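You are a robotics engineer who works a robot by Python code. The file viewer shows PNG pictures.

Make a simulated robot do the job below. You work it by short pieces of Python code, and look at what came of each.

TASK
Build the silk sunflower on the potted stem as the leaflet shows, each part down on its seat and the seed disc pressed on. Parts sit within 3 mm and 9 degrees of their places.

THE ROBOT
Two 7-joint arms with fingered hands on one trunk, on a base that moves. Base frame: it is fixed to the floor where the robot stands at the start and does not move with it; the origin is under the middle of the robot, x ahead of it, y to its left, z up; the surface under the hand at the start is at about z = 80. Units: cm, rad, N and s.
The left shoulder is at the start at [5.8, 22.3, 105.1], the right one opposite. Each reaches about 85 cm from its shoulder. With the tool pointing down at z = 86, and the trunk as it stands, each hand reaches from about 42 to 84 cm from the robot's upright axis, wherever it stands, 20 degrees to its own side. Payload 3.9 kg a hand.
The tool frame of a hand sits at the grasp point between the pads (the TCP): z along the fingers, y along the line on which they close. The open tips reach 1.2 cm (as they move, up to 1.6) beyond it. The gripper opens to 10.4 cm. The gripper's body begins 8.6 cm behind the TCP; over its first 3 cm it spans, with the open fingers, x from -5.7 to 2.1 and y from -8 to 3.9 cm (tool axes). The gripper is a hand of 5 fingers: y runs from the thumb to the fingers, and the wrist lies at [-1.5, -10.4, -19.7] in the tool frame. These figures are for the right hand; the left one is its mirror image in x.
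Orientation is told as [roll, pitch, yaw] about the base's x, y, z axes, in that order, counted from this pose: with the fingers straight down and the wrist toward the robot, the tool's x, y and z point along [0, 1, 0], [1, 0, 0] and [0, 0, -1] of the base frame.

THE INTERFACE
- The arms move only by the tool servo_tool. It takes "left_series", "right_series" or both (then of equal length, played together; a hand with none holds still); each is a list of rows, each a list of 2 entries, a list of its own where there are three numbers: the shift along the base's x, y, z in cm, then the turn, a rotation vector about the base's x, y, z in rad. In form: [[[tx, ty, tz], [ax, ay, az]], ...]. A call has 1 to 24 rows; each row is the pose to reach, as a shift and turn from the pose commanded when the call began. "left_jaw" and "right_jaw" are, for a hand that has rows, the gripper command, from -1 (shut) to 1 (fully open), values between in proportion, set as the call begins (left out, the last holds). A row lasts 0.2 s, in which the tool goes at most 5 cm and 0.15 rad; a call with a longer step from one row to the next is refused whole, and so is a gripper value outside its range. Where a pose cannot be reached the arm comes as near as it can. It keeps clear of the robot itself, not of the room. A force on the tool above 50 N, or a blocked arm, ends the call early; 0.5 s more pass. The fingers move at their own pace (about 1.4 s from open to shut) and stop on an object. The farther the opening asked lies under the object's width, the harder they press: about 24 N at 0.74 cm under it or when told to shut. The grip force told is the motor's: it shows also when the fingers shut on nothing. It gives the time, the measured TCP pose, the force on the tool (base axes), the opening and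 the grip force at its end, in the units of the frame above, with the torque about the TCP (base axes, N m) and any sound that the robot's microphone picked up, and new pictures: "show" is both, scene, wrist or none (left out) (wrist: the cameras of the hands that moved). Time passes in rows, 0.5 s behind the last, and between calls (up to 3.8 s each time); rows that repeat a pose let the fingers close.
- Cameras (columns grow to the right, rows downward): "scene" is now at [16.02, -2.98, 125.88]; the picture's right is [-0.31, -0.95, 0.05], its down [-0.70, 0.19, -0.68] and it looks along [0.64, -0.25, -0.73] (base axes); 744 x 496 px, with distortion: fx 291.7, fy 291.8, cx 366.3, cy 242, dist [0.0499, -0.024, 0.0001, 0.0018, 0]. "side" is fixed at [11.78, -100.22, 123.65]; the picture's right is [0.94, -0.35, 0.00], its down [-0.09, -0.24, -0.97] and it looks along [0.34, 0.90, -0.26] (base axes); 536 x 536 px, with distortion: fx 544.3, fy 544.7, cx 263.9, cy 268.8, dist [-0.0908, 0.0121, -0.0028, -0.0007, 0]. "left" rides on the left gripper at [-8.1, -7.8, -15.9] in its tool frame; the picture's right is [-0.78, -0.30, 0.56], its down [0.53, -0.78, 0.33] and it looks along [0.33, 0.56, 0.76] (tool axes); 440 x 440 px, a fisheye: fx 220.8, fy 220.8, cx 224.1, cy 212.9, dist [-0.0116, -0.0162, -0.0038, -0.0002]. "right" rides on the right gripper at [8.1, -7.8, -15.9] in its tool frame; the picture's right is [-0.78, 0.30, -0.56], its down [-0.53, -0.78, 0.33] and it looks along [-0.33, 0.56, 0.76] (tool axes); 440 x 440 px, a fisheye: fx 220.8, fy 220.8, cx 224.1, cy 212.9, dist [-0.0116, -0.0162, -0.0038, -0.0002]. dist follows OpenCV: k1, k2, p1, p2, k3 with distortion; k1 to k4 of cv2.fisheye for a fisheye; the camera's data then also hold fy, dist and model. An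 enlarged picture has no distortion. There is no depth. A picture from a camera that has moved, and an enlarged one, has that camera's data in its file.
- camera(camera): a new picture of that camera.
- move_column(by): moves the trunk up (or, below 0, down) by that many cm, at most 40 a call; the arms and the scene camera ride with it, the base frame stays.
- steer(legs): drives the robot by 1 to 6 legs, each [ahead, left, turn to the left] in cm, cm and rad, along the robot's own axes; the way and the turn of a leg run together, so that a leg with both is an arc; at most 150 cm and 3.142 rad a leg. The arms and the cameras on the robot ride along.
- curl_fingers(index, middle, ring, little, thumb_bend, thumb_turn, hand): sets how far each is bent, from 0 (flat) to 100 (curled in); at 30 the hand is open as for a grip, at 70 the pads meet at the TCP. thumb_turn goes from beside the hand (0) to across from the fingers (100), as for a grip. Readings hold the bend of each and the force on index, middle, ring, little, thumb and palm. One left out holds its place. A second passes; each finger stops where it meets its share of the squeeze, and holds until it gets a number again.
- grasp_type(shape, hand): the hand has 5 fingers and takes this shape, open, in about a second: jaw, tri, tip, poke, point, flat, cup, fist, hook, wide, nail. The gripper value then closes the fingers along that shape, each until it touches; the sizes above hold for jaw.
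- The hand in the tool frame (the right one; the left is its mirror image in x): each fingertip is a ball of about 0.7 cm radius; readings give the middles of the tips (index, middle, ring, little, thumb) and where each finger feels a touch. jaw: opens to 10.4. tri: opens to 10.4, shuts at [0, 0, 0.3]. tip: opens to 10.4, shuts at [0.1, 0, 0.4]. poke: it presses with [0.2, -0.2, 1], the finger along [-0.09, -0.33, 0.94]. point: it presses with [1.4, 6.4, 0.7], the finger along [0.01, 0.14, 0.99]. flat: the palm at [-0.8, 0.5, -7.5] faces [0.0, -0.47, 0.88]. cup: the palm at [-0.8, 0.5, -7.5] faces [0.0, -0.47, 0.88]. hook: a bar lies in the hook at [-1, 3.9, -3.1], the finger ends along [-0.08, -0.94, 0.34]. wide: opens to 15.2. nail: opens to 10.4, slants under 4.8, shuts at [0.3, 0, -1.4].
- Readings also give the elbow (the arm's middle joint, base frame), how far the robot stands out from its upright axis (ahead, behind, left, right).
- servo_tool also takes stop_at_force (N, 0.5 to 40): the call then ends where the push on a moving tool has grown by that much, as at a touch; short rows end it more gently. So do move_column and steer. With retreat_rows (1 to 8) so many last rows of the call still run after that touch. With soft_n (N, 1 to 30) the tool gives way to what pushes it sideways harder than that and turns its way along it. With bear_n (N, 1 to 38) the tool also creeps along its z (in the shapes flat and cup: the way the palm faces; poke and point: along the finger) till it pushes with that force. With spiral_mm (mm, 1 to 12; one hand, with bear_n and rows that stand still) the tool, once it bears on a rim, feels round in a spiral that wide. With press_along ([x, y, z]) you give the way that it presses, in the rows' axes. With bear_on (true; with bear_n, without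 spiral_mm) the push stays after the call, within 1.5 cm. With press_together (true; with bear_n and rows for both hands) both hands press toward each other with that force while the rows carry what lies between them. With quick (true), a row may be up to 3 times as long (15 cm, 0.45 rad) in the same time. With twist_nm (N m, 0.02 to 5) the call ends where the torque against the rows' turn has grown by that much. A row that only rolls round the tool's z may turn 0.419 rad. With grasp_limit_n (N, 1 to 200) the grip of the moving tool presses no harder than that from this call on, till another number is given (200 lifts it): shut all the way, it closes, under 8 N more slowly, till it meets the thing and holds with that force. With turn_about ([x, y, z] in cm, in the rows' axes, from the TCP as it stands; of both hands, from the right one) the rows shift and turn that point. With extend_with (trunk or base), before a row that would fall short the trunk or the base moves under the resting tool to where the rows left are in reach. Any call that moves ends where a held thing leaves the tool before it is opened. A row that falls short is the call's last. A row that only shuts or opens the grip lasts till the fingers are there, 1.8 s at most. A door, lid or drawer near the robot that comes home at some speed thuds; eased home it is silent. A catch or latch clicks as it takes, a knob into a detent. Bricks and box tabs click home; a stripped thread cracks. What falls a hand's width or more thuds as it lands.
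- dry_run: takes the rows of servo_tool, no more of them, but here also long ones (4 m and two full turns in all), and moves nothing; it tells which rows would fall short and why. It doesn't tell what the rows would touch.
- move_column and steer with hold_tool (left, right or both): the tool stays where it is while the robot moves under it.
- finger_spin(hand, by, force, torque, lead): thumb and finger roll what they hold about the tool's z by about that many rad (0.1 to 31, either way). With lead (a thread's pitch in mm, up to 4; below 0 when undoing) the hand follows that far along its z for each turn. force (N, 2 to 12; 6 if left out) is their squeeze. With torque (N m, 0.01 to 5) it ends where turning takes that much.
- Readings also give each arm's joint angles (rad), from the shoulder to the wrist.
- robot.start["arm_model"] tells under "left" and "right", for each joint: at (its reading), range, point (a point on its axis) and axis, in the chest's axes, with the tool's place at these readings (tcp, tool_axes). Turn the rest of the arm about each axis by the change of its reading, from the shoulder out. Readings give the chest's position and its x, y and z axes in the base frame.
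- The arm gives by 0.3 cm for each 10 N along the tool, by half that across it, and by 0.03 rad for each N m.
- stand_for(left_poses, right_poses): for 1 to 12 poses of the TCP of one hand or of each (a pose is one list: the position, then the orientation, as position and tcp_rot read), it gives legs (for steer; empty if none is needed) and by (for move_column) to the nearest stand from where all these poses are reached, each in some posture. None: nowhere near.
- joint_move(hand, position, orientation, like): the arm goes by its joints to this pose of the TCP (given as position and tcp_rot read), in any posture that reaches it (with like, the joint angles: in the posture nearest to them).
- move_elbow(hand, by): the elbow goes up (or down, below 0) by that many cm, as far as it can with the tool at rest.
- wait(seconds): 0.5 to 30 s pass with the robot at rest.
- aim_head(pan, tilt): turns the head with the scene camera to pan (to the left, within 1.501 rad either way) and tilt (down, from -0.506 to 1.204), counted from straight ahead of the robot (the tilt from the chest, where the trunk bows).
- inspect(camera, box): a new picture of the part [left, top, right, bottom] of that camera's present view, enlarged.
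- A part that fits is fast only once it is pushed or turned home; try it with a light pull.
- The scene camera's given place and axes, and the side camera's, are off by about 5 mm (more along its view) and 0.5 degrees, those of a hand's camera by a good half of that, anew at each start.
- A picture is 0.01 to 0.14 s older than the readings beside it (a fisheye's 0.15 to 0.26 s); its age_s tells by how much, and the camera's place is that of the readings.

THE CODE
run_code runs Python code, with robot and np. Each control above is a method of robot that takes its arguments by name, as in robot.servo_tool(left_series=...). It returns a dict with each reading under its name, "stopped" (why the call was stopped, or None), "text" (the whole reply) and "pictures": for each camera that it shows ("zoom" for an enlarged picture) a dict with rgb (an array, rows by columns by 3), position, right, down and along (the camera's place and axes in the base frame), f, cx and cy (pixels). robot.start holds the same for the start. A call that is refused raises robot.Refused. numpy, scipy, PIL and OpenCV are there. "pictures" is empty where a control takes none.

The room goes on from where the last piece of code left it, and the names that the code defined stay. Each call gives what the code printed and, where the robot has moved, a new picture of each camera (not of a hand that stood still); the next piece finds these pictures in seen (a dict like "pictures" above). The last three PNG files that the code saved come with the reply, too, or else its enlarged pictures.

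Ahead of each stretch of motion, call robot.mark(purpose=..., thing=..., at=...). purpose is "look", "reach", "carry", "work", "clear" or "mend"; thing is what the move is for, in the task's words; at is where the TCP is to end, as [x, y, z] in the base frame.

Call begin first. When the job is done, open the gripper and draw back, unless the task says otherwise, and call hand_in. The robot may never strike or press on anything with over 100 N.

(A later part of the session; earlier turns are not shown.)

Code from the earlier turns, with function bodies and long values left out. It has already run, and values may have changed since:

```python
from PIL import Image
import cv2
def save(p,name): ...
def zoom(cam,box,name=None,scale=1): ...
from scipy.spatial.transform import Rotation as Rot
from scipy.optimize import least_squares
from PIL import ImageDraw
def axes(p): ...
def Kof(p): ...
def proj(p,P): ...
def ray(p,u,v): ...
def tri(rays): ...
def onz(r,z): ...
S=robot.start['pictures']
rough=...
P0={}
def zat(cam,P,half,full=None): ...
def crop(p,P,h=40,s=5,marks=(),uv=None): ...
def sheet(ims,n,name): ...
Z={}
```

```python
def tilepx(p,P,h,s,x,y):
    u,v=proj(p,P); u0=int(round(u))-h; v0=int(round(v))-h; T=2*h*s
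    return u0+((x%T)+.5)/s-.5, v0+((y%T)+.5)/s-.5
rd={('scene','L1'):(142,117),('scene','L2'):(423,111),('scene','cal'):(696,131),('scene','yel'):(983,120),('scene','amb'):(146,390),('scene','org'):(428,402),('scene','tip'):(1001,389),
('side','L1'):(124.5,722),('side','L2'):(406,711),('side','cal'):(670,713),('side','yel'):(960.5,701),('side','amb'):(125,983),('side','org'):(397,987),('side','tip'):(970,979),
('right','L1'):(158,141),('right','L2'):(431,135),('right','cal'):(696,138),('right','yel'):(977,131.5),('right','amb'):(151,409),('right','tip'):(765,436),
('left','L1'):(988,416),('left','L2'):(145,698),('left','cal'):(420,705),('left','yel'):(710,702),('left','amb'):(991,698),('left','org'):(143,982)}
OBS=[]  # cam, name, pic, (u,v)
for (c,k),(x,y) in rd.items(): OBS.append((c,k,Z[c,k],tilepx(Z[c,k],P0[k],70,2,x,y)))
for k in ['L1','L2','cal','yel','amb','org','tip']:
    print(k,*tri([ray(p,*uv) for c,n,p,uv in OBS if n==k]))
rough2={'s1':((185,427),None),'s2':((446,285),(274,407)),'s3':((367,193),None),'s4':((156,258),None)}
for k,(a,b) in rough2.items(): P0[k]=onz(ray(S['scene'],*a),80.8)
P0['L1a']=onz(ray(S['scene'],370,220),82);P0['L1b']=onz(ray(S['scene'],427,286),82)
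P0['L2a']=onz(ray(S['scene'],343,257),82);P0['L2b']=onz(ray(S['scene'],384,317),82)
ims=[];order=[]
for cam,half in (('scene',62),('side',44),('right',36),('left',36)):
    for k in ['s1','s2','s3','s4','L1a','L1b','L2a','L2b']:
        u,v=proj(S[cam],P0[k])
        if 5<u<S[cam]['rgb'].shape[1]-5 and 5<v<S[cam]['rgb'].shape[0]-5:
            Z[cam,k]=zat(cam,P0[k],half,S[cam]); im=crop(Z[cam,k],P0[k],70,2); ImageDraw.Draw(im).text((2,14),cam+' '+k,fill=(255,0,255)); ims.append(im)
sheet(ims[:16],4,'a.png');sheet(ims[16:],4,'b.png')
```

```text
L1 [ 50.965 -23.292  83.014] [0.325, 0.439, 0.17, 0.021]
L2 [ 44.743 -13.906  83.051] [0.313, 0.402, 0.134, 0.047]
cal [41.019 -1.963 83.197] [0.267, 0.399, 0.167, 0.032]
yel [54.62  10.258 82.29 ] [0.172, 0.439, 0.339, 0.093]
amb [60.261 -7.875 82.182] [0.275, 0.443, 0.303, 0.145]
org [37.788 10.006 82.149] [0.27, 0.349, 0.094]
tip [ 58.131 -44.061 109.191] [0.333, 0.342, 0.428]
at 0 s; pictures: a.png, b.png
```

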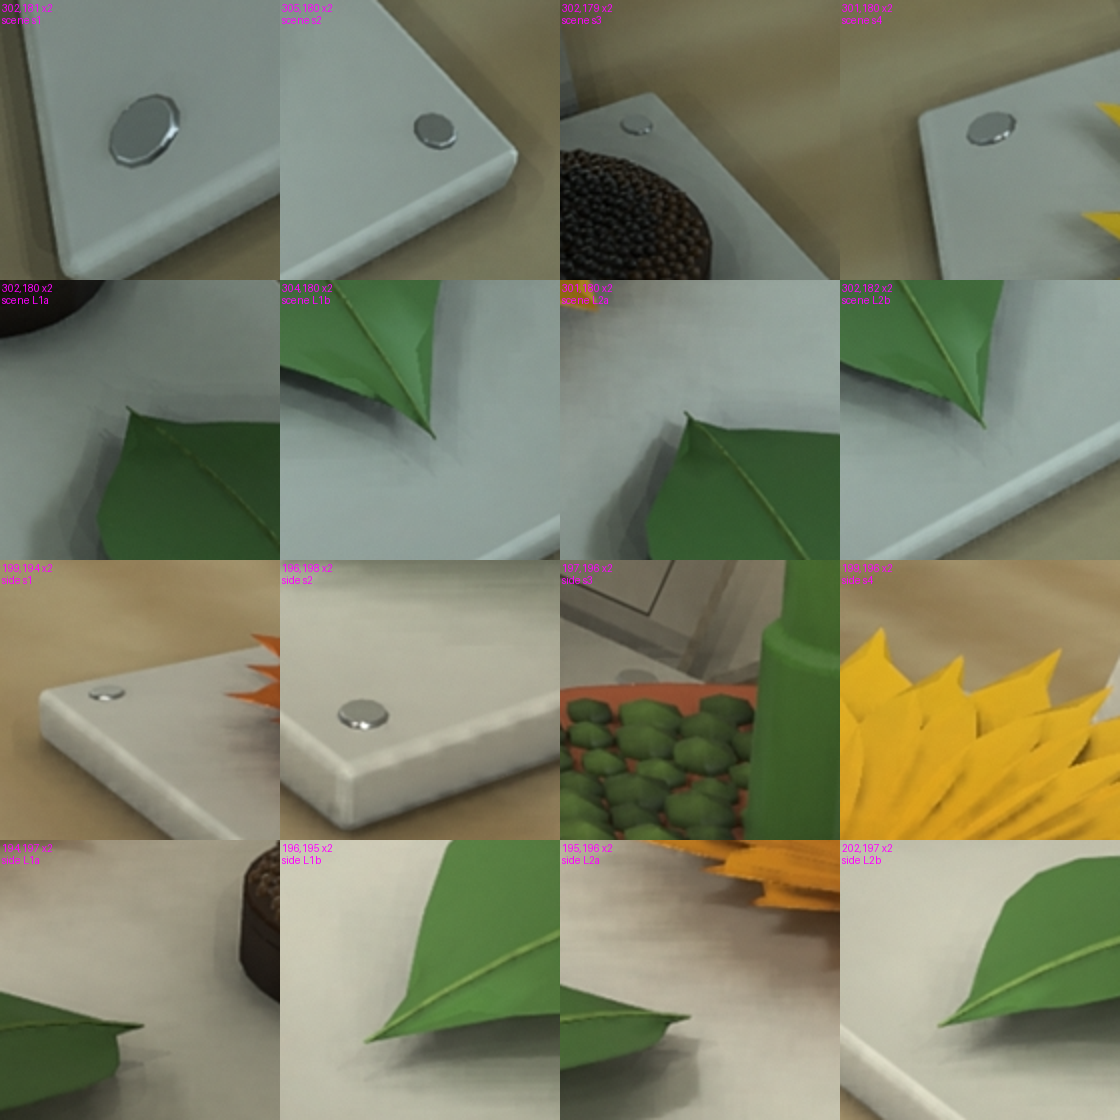

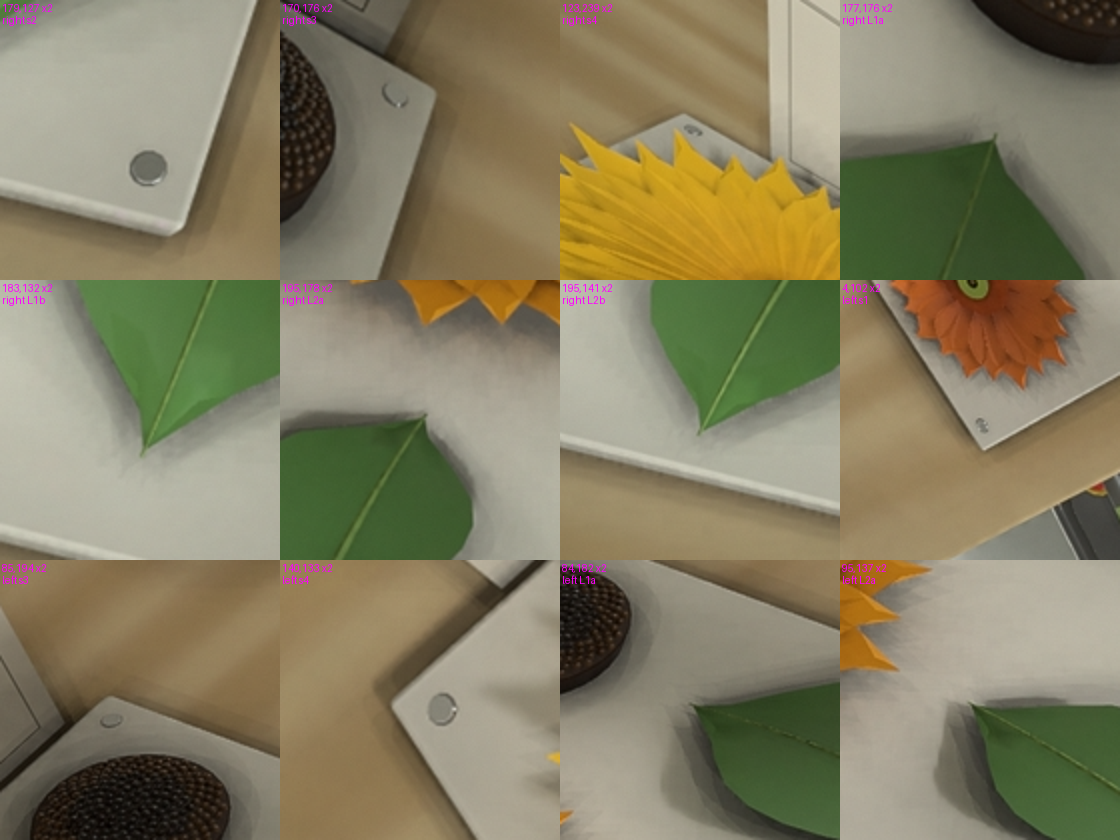

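```python
rd2={('scene','s1'):(144,129),('scene','s2'):(436,129),('scene','s3'):(637,124),('scene','s4'):(991,128),
('scene','L1a'):(128,407),('scene','L1b'):(434,437),('scene','L2a'):(686,412),('scene','L2b'):(984,427),
('side','s1'):(106,691),('side','s2'):(363,711),('side','L1a'):(143,1026),('side','L1b'):(366,1042),('side','L2a'):(690,1018),('side','L2b'):(939,1026),
('right','s2'):(149,167),('right','s3'):(396,93),('right','s4'):(693,130),('right','L1a'):(996,135),('right','L1b'):(143,456),('right','L2a'):(426,414),('right','L2b'):(699,435),
('left','s1'):(982,425),('left','s3'):(112,720),('left','s4'):(442,709),('left','L1a'):(692,704),('left','L2a'):(971,703)}
for (c,k),(x,y) in rd2.items(): OBS.append((c,k,Z[c,k],tilepx(Z[c,k],P0[k],70,2,x,y)))
CAMS=['scene','side','right','left']
COR={c:np.zeros(6) for c in CAMS}
def corr(p,c,x=None):
    x=COR[c] if x is None else x
    A=axes(p); q=dict(p); q['position']=np.array(p['position'])+A.T@x[:3]
    B=Rot.from_rotvec(x[3:]).as_matrix().T@A
    q['right'],q['down'],q['along']=B; return q
names=sorted({o[1] for o in OBS})
def res(x):
    out=[];pts={n:x[24+3*i:27+3*i] for i,n in enumerate(names)}
    for c,n,p,uv in OBS:
        i=CAMS.index(c); o,d=ray(corr(p,c,x[6*i:6*i+6]),*uv)
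        out+=list(np.cross(pts[n]-o,d)/(0.025 if c in('scene','side') else 0.04))
    for i,c in enumerate(CAMS):
        s=1 if i<2 else .55
        out+=list(x[6*i:6*i+3]/(s*np.array([.3,.3,.5])))+list(x[6*i+3:6*i+6]/(s*.006))
    zs=[pts[k][2] for k in('s1','s2','s3','s4')]; out+=list((np.array(zs)-np.mean(zs))/.02)
    return np.array(out)
x0=np.r_[np.zeros(24),np.concatenate([P0[n] for n in names])]
f=least_squares(res,x0,loss='soft_l1'); 
for i,c in enumerate(CAMS): COR[c]=f.x[6*i:6*i+6]; print(c,COR[c][:3],np.degrees(COR[c][3:]))
P={n:f.x[24+3*i:27+3*i] for i,n in enumerate(names)}
for n in names: print(n,P[n],tri([ray(corr(p,c),*uv) for c,k,p,uv in OBS if k==n])[1])
def az(v): return np.degrees(np.arctan2(v[1],v[0]))
print(az(P['L1a']-P['L1b']),az(P['L2a']-P['L2b']),az(P['s4']-P['s1']),az(P['s3']-P['s2']),az(P['s1']-P['s2']))
zs=zoom('side',[395,232,483,320],'a.png',2); zs2=zoom('side',[390,300,478,388],'b.png',2); zs3=zoom('side',[380,355,480,455],'c.png',2)
```

```text
scene [ 0.081 -0.017 -0.439] [-0.31   0.278  0.151]
side [ 0.075 -0.001  0.01 ] [ 0.1    0.064 -0.347]
right [-0.213  0.013  0.271] [-0.218  0.033 -0.207]
left [-0.022 -0.08  -0.425] [ 0.031 -0.068 -0.038]
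L1 [ 50.782 -23.516  83.112] [0.019, 0.033, 0.046, 0.092]
L1a [ 61.039 -21.236  81.633] [0.011, 0.019, 0.007, 0.021]
L1b [ 40.532 -25.818  81.605] [0.008, 0.005, 0.01]
L2 [ 44.608 -14.136  83.109] [0.003, 0.014, 0.019, 0.016]
L2a [ 52.1   -12.478  81.619] [0.021, 0.02, 0.016, 0.04]
L2b [ 37.122 -15.817  81.596] [0.007, 0.006, 0.011]
amb [60.133 -8.111 82.222] [0.021, 0.006, 0.025, 0.04]
cal [40.905 -2.166 83.198] [0.019, 0.004, 0.018, 0.009]
org [37.713  9.932 82.192] [0.007, 0.003, 0.007]
s1 [30.658 14.002 81.138] [0.013, 0.013, 0.018]
s2 [ 40.443 -29.921  81.141] [0.01, 0.005, 0.009]
s3 [ 71.628 -22.937  81.138] [0.011, 0.016, 0.007]
s4 [61.881 20.978 81.143] [0.013, 0.021, 0.011]
tip [ 57.925 -44.204 109.219] [0.011, 0.003, 0.014]
yel [54.558 10.111 82.223] [0.007, 0.004, 0.005, 0.01]
12.594944009627902 12.567739792606881 12.595244209141812 12.622835839569968 102.55846861392533
at 0 s; pictures: a.png, b.png, c.png
```

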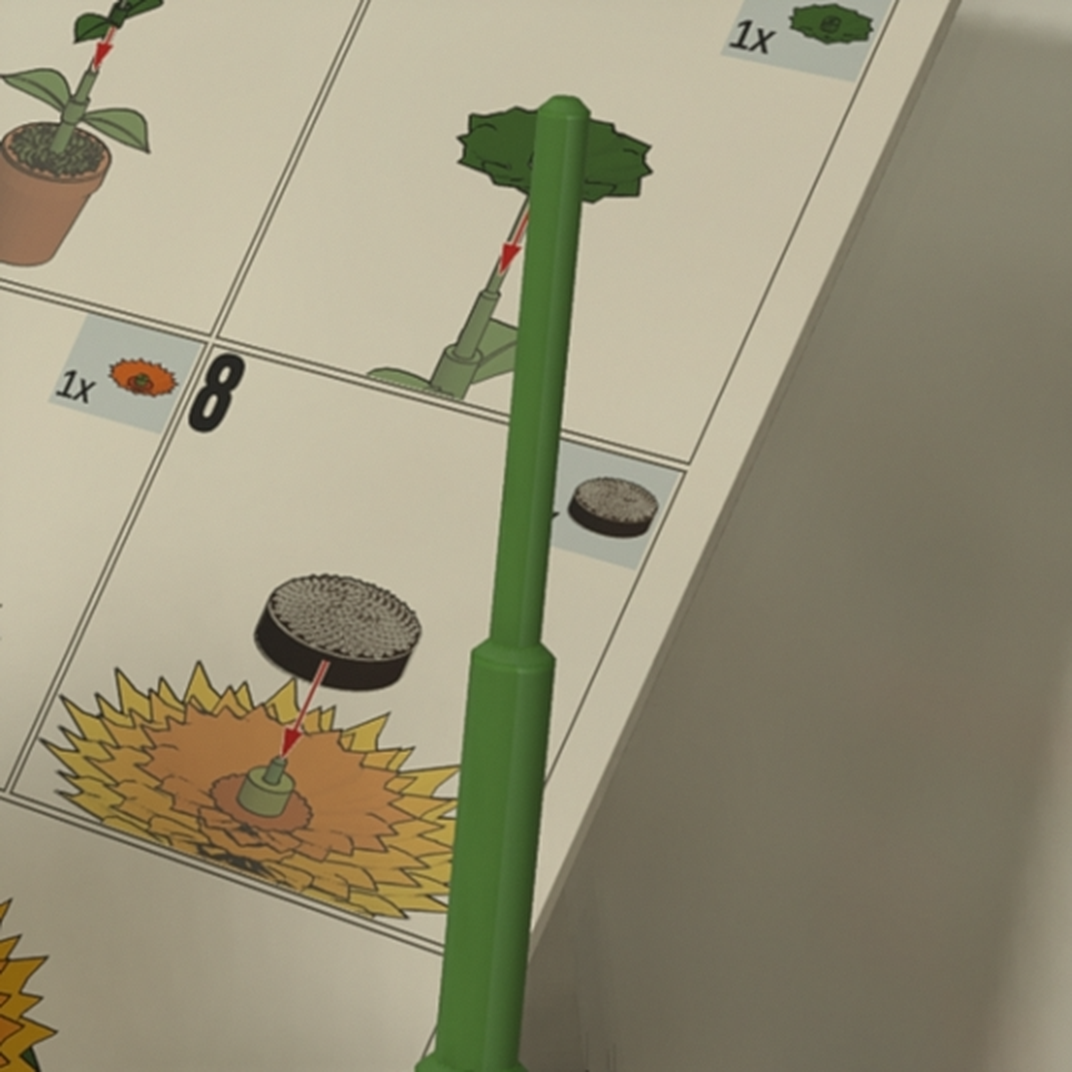

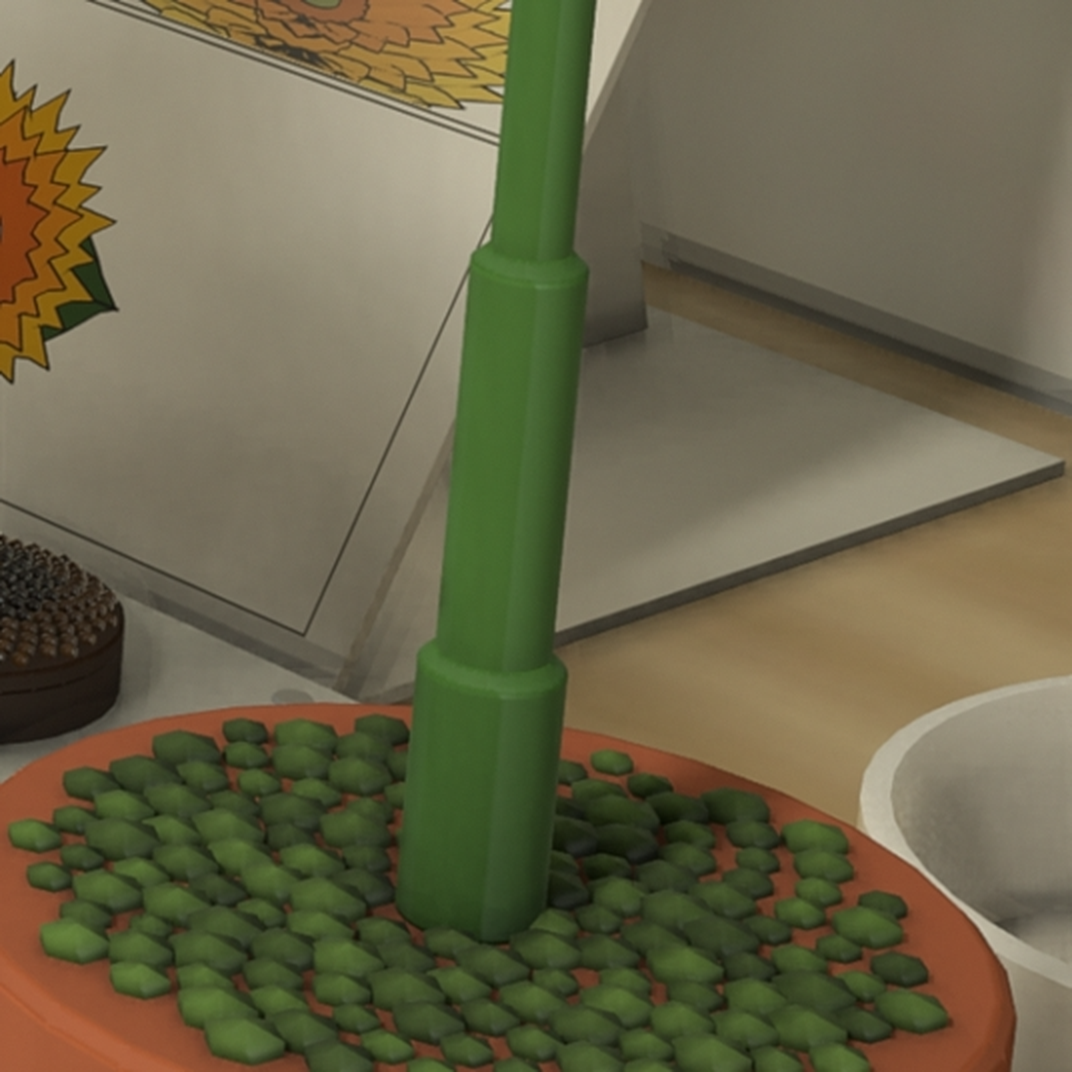

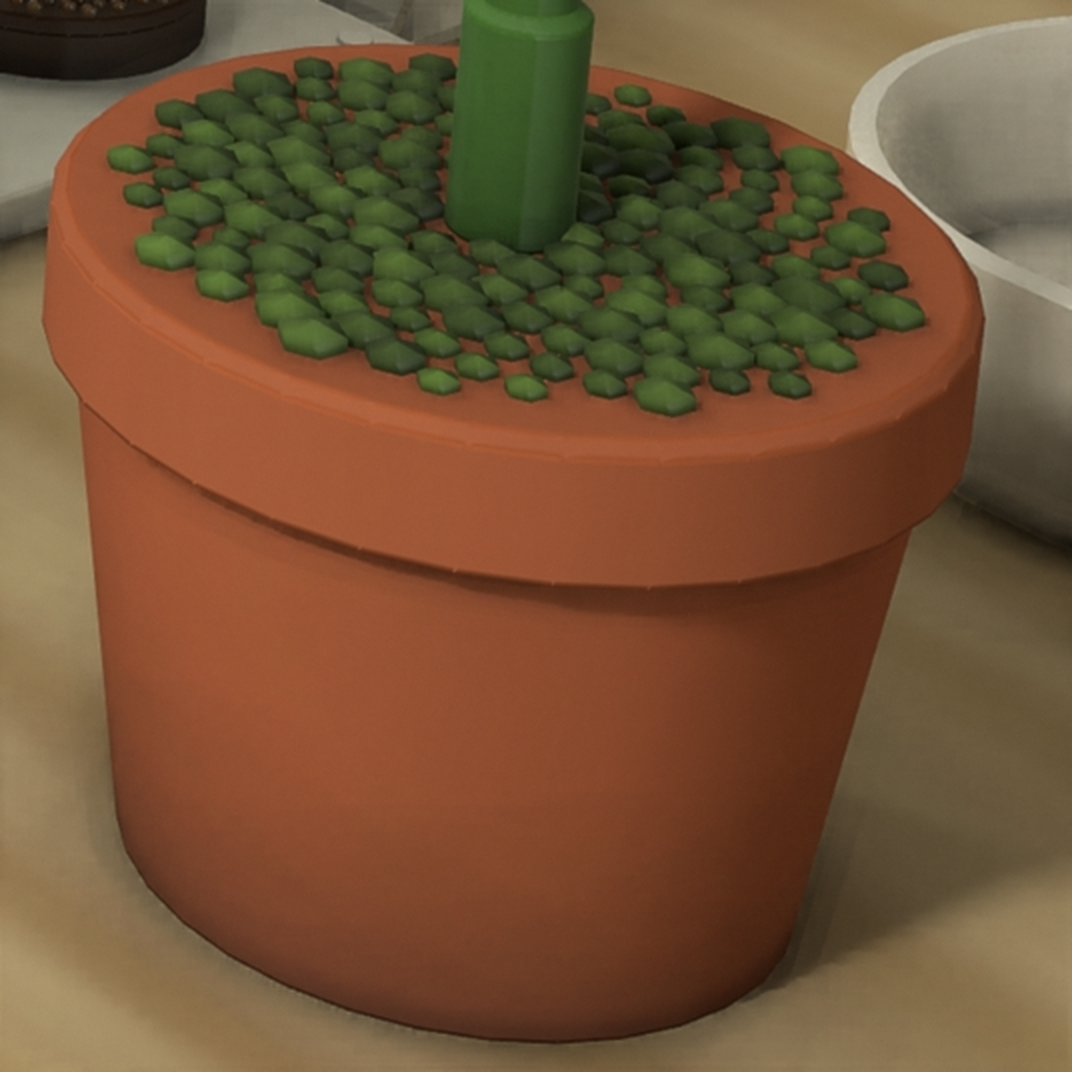

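```python
def onaxis(p,c,u,v,xy):
    o,d=ray(corr(p,c),u,v); t=np.dot(np.array(xy)-o[:2],d[:2])/np.dot(d[:2],d[:2]); X=o+t*d
    n=np.array([d[1],-d[0]])/np.hypot(d[0],d[1]); return round(float(np.dot(X[:2]-xy,n)),3),round(float(X[2]),2)
h=lambda x,y:((x+.5)/2-.5,(y+.5)/2-.5)
xy=P['tip'][:2]
for nm,p,pts in [('top',zs,[(552,99),(577,99),(538,113),(590,117),(491,641),(540,643),(471,657),(555,661)]),('mid',zs2,[(491,245),(575,251),(472,263),(588,270),(437,643),(554,655),(418,661),(567,676),(397,900),(546,915)]),('pot',zs3,[(55,180),(984,320),(118,820),(787,960)])]:
    print(nm,[onaxis(p,'side',*h(*q),xy) for q in pts])
# hubs from side sheet
for k,pts in {'L1':[(51,720),(198,724),(76,720),(174,723)],'L2':[(348,710),(465,712),(373,711),(439,712)],'cal':[(616,713),(724,714),(649,713),(690,713)],'yel':[(913,700),(1008,701),(944,701),(977,701),(913,745)],'amb':[(72,982),(179,984),(106,983),(144,983),(72,1033)],'org':[(349,987),(448,987),(380,987),(415,987),(349,1035)]}.items():
    print(k,[onaxis(Z['side',k],'side',*tilepx(Z['side',k],P0[k],70,2,*q),P[k][:2]) for q in pts])
print('cal base',onaxis(Z['side','cal'],'side',*tilepx(Z['side','cal'],P0['cal'],70,2,616,762),P['cal'][:2]))
zz={}
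for k in ['cal','yel','amb','org']:
    zz[k]=zat('side',P[k],44,S['side'])
sheet([Image.fromarray(zz[k]['rgb']) for k in zz],2,'a.png')
zl=zoom('scene',[110,50,360,250]); zl2=zoom('side',[290,185,490,365])
sheet([Image.fromarray(zl['rgb']).resize((1488,1000),Image.BICUBIC)],1,'b.png')
sheet([Image.fromarray(zl2['rgb']).resize((1072,1072),Image.BICUBIC)],1,'c.png')
```

```text
top [(-0.12, 109.2), (0.139, 109.22), (-0.252, 109.04), (0.292, 109.03), (-0.229, 102.99), (0.292, 103.02), (-0.426, 102.79), (0.469, 102.83)]
mid [(-0.409, 98.03), (0.511, 98.07), (-0.599, 97.78), (0.672, 97.86), (-0.601, 93.04), (0.707, 93.09), (-0.795, 92.79), (0.873, 92.85), (-0.787, 89.72), (0.898, 89.8)]
pot [(-5.99, 89.63), (6.099, 89.58), (-4.493, 79.81), (4.576, 79.51)]
L1 [(-1.058, 83.08), (1.032, 83.14), (-0.702, 83.1), (0.691, 83.13)]
L2 [(-0.88, 83.11), (0.894, 83.09), (-0.501, 83.1), (0.5, 83.09)]
cal [(-0.892, 83.22), (0.891, 83.16), (-0.348, 83.21), (0.329, 83.19)]
yel [(-0.901, 82.24), (0.897, 82.23), (-0.314, 82.22), (0.31, 82.23), (-0.896, 81.34)]
amb [(-0.892, 82.19), (0.897, 82.25), (-0.322, 82.2), (0.313, 82.24), (-0.862, 81.27)]
org [(-0.859, 82.23), (0.92, 82.16), (-0.303, 82.21), (0.326, 82.18), (-0.886, 81.31)]
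cal base (-0.905, 82.35)
at 0 s; pictures: a.png, b.png, c.png
```

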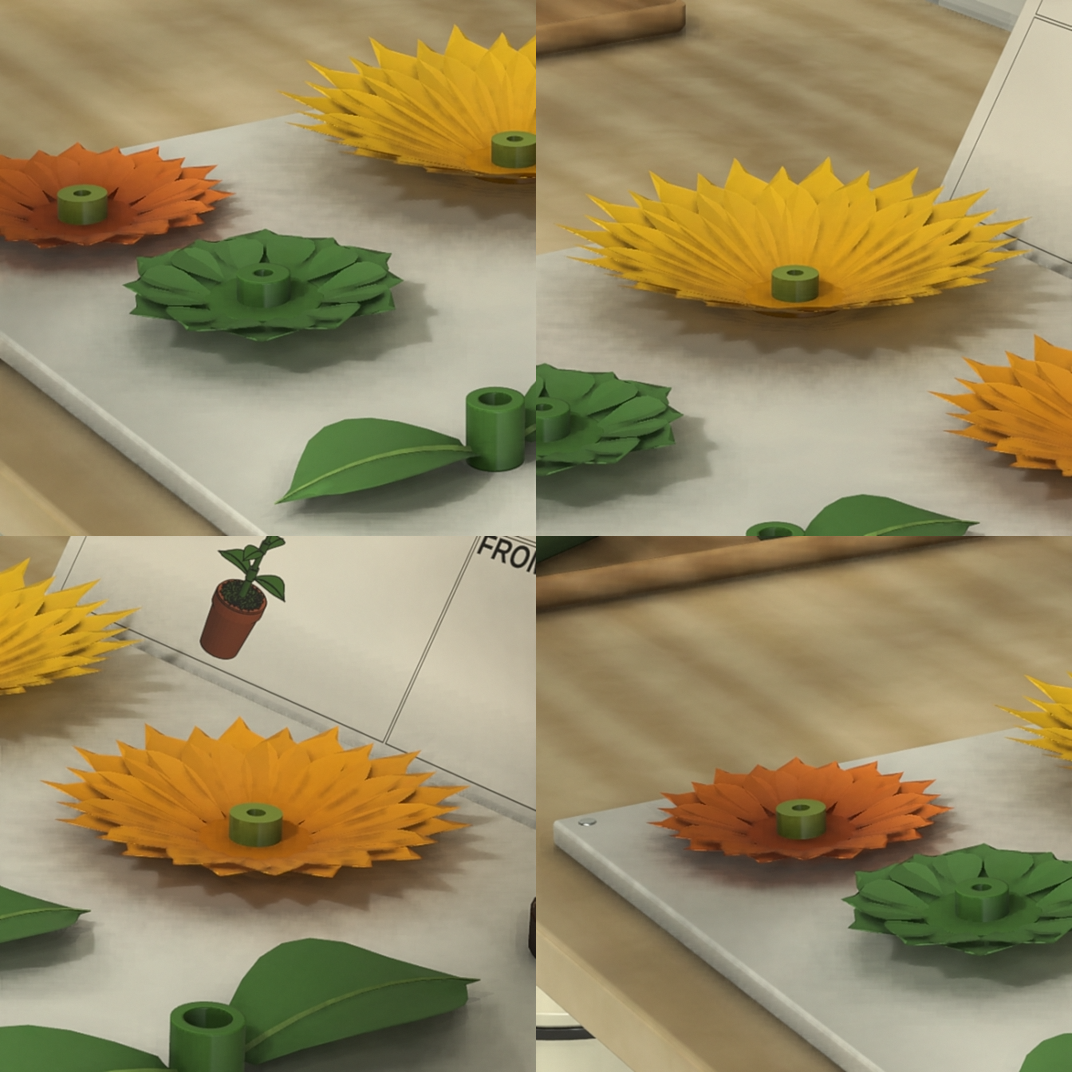

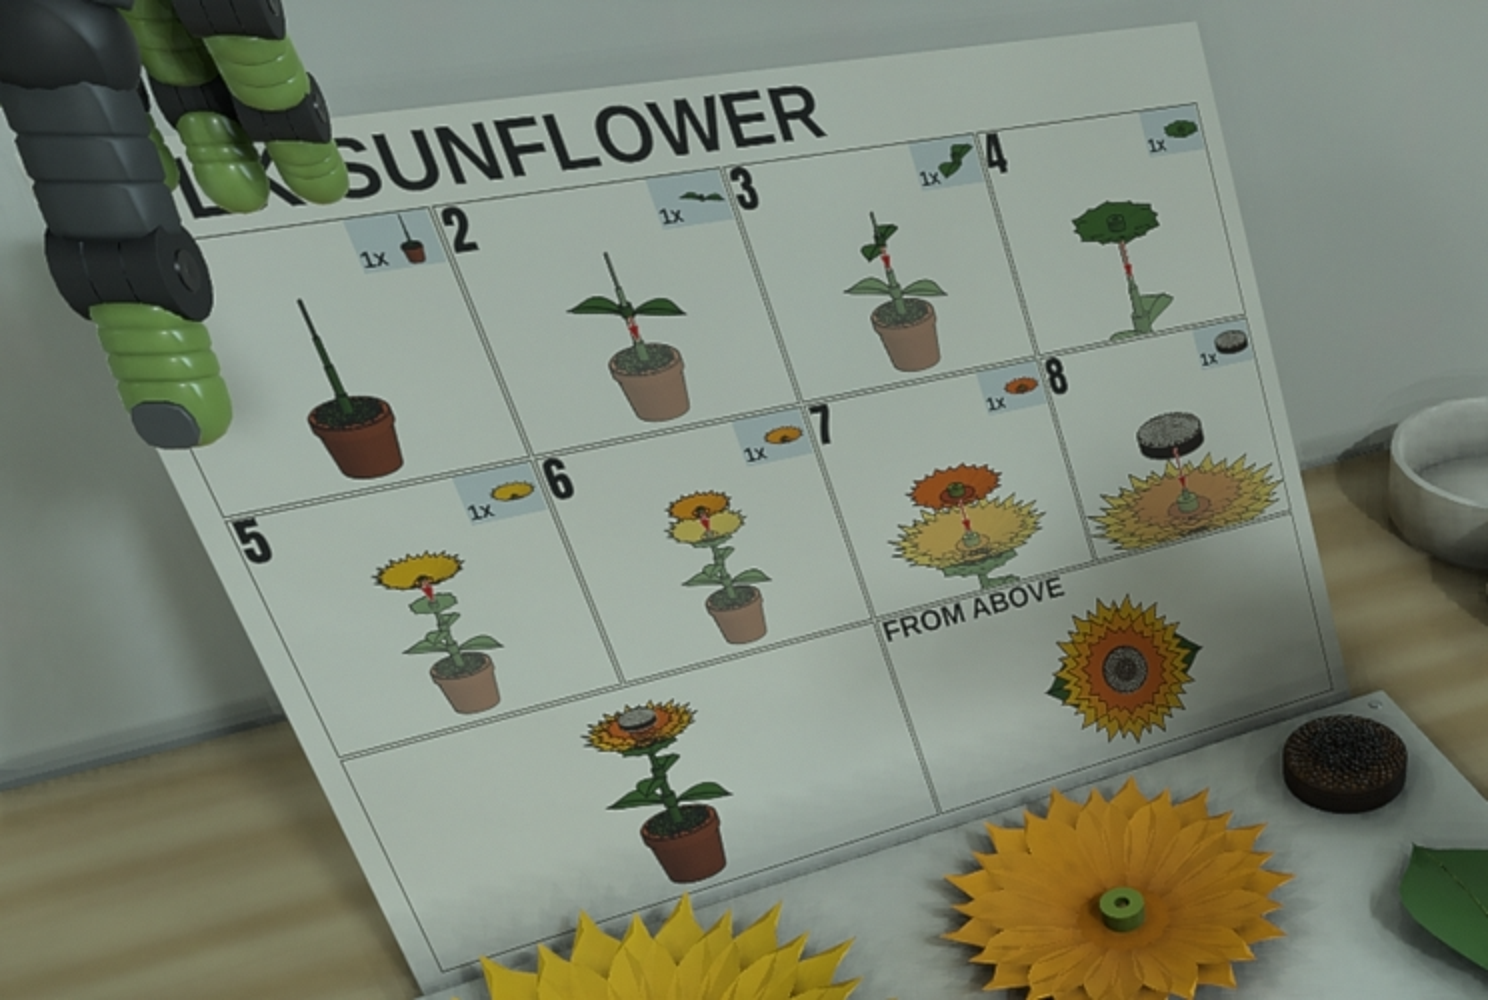

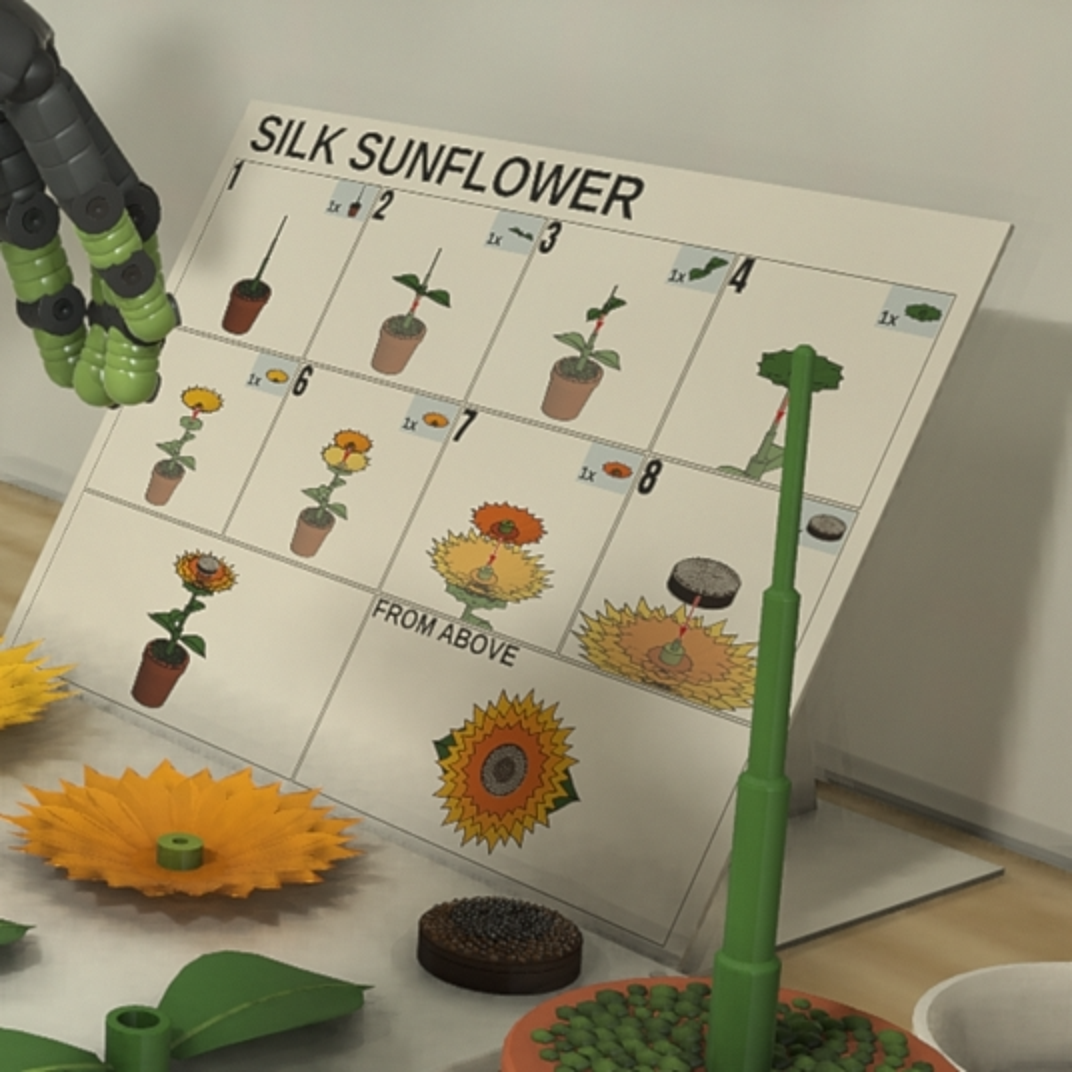

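```python
cp=[((1196,23),(1013,223)),((432,207),(377,186)),((977,132),(737,255)),((1197,104),(956,294)),((341,760),(85,490)),((875,619),(376,593)),((939,812),(295,779)),((1333,689),(664,944)),((804,403),(466,402))]
LP=[]
for a,b in cp:
    X,e=tri([ray(corr(zl,'scene'),*h(*a)),ray(corr(zl2,'side'),*h(*b))]); LP.append(X); print(X,e)
LP=np.array(LP); c0=LP.mean(0); nrm=np.linalg.svd(LP-c0)[2][2]; 
if nrm[0]>0: nrm=-nrm
eu=LP[3]-LP[1]; eu-=nrm*(eu@nrm); eu/=np.linalg.norm(eu); ev=np.cross(eu,nrm); print(eu,ev,nrm)
def rect(p,c,org,eu,ev,w,hh,ppc):
    xs=(np.arange(int(w*ppc))-w*ppc/2+.5)/ppc; ys=(np.arange(int(hh*ppc))-hh*ppc/2+.5)/ppc
    X,Y=np.meshgrid(xs,ys); Q=org+X[...,None]*eu+Y[...,None]*ev
    uv=proj(corr(p,c),Q.reshape(-1,3)).reshape(*X.shape,2).astype(np.float32)
    return Image.fromarray(cv2.remap(np.asarray(p['rgb']).astype(np.uint8),uv[...,0],uv[...,1],cv2.INTER_CUBIC))
def onplane(r): o,d=r; return o+d*((c0-o)@nrm)/(d@nrm)
cA=onplane(ray(corr(zl,'scene'),*h(1125,669))); c3=onplane(ray(corr(zl,'scene'),*h(893,290))); cF=onplane(ray(corr(zl,'scene'),*h(660,790)))
zA=zat('scene',cA,62,S['scene']); z3=zat('scene',c3,62,S['scene']); zF=zat('scene',cF,62,S['scene'])
imA=rect(zA,'scene',cA,eu,ev,10,10,100); imA.save('a.png')
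sheet([rect(z3,'scene',c3,eu,ev,8,10,90),rect(zF,'scene',cF,eu,ev,8,10,90)],2,'b.png')
```

```text
[ 87.6   -18.814 106.604] [0.049, 0.049]
[ 78.844  10.973 104.102] [0.031, 0.031]
[ 83.521  -8.624 104.022] [0.046, 0.046]
[ 85.794 -18.313 104.005] [0.04, 0.04]
[68.509 18.934 88.819] [0.01, 0.01]
[72.851 -0.666 88.894] [0.048, 0.048]
[68.842 -1.558 81.339] [0.024, 0.024]
[ 73.099 -21.167  81.375] [0.034, 0.034]
[77.208  0.217 96.539] [0.032, 0.032]
[ 0.225 -0.974  0.   ] [-0.481 -0.111 -0.87 ] [-0.848 -0.195  0.493]
at 0 s; pictures: a.png, b.png
```

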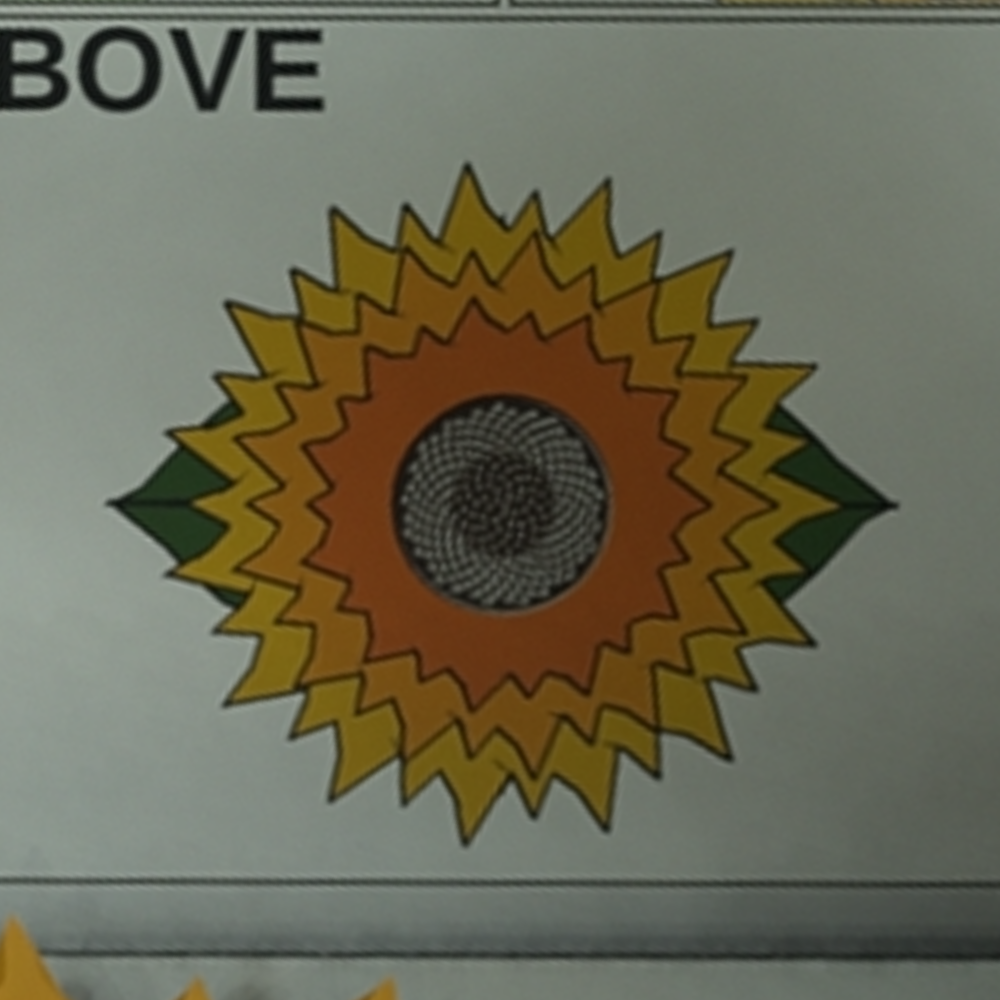

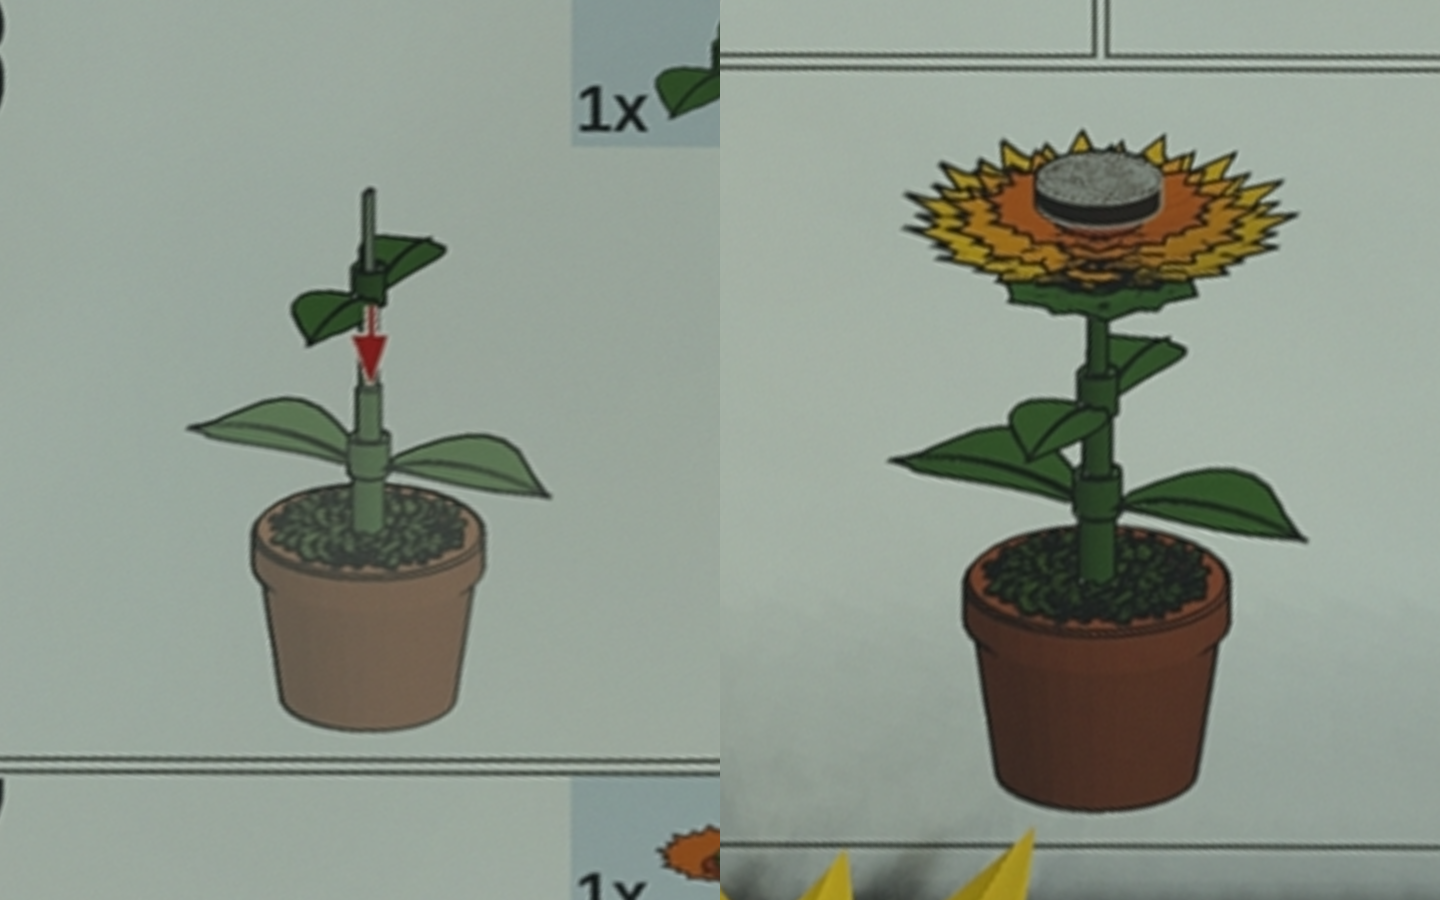

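```python
et=np.array([np.cos(np.radians(12.6)),np.sin(np.radians(12.6)),0]); er=np.array([et[1],-et[0],0])
ims=[]
for k,zt in (('yel',84.3),('amb',83.5),('org',82.9),('cal',83.0)):
    z=zat('scene',P[k],85 if k=='yel' else 70,S['scene']); Z['scene',k+'w']=z
    im=rect(z,'scene',np.array([*P[k][:2],zt]),er,-et,20,20,30); d=ImageDraw.Draw(im); d.line([0,300,600,300],fill=(0,0,255)); d.line([300,0,300,600],fill=(0,0,255)); ims.append(im)
sheet(ims,2,'a.png')
zd=zat('side',P0['disc'],44,S['side']); zd2=zat('scene',P0['disc'],62,S['scene'])
sheet([crop(zd,P0['disc'],130,2),crop(zd2,P0['disc'],130,2)],2,'b.png')
zh=zoom('side',[190,90,350,260],'c.png',2)
```

```text
at 0 s; pictures: a.png, b.png, c.png
```

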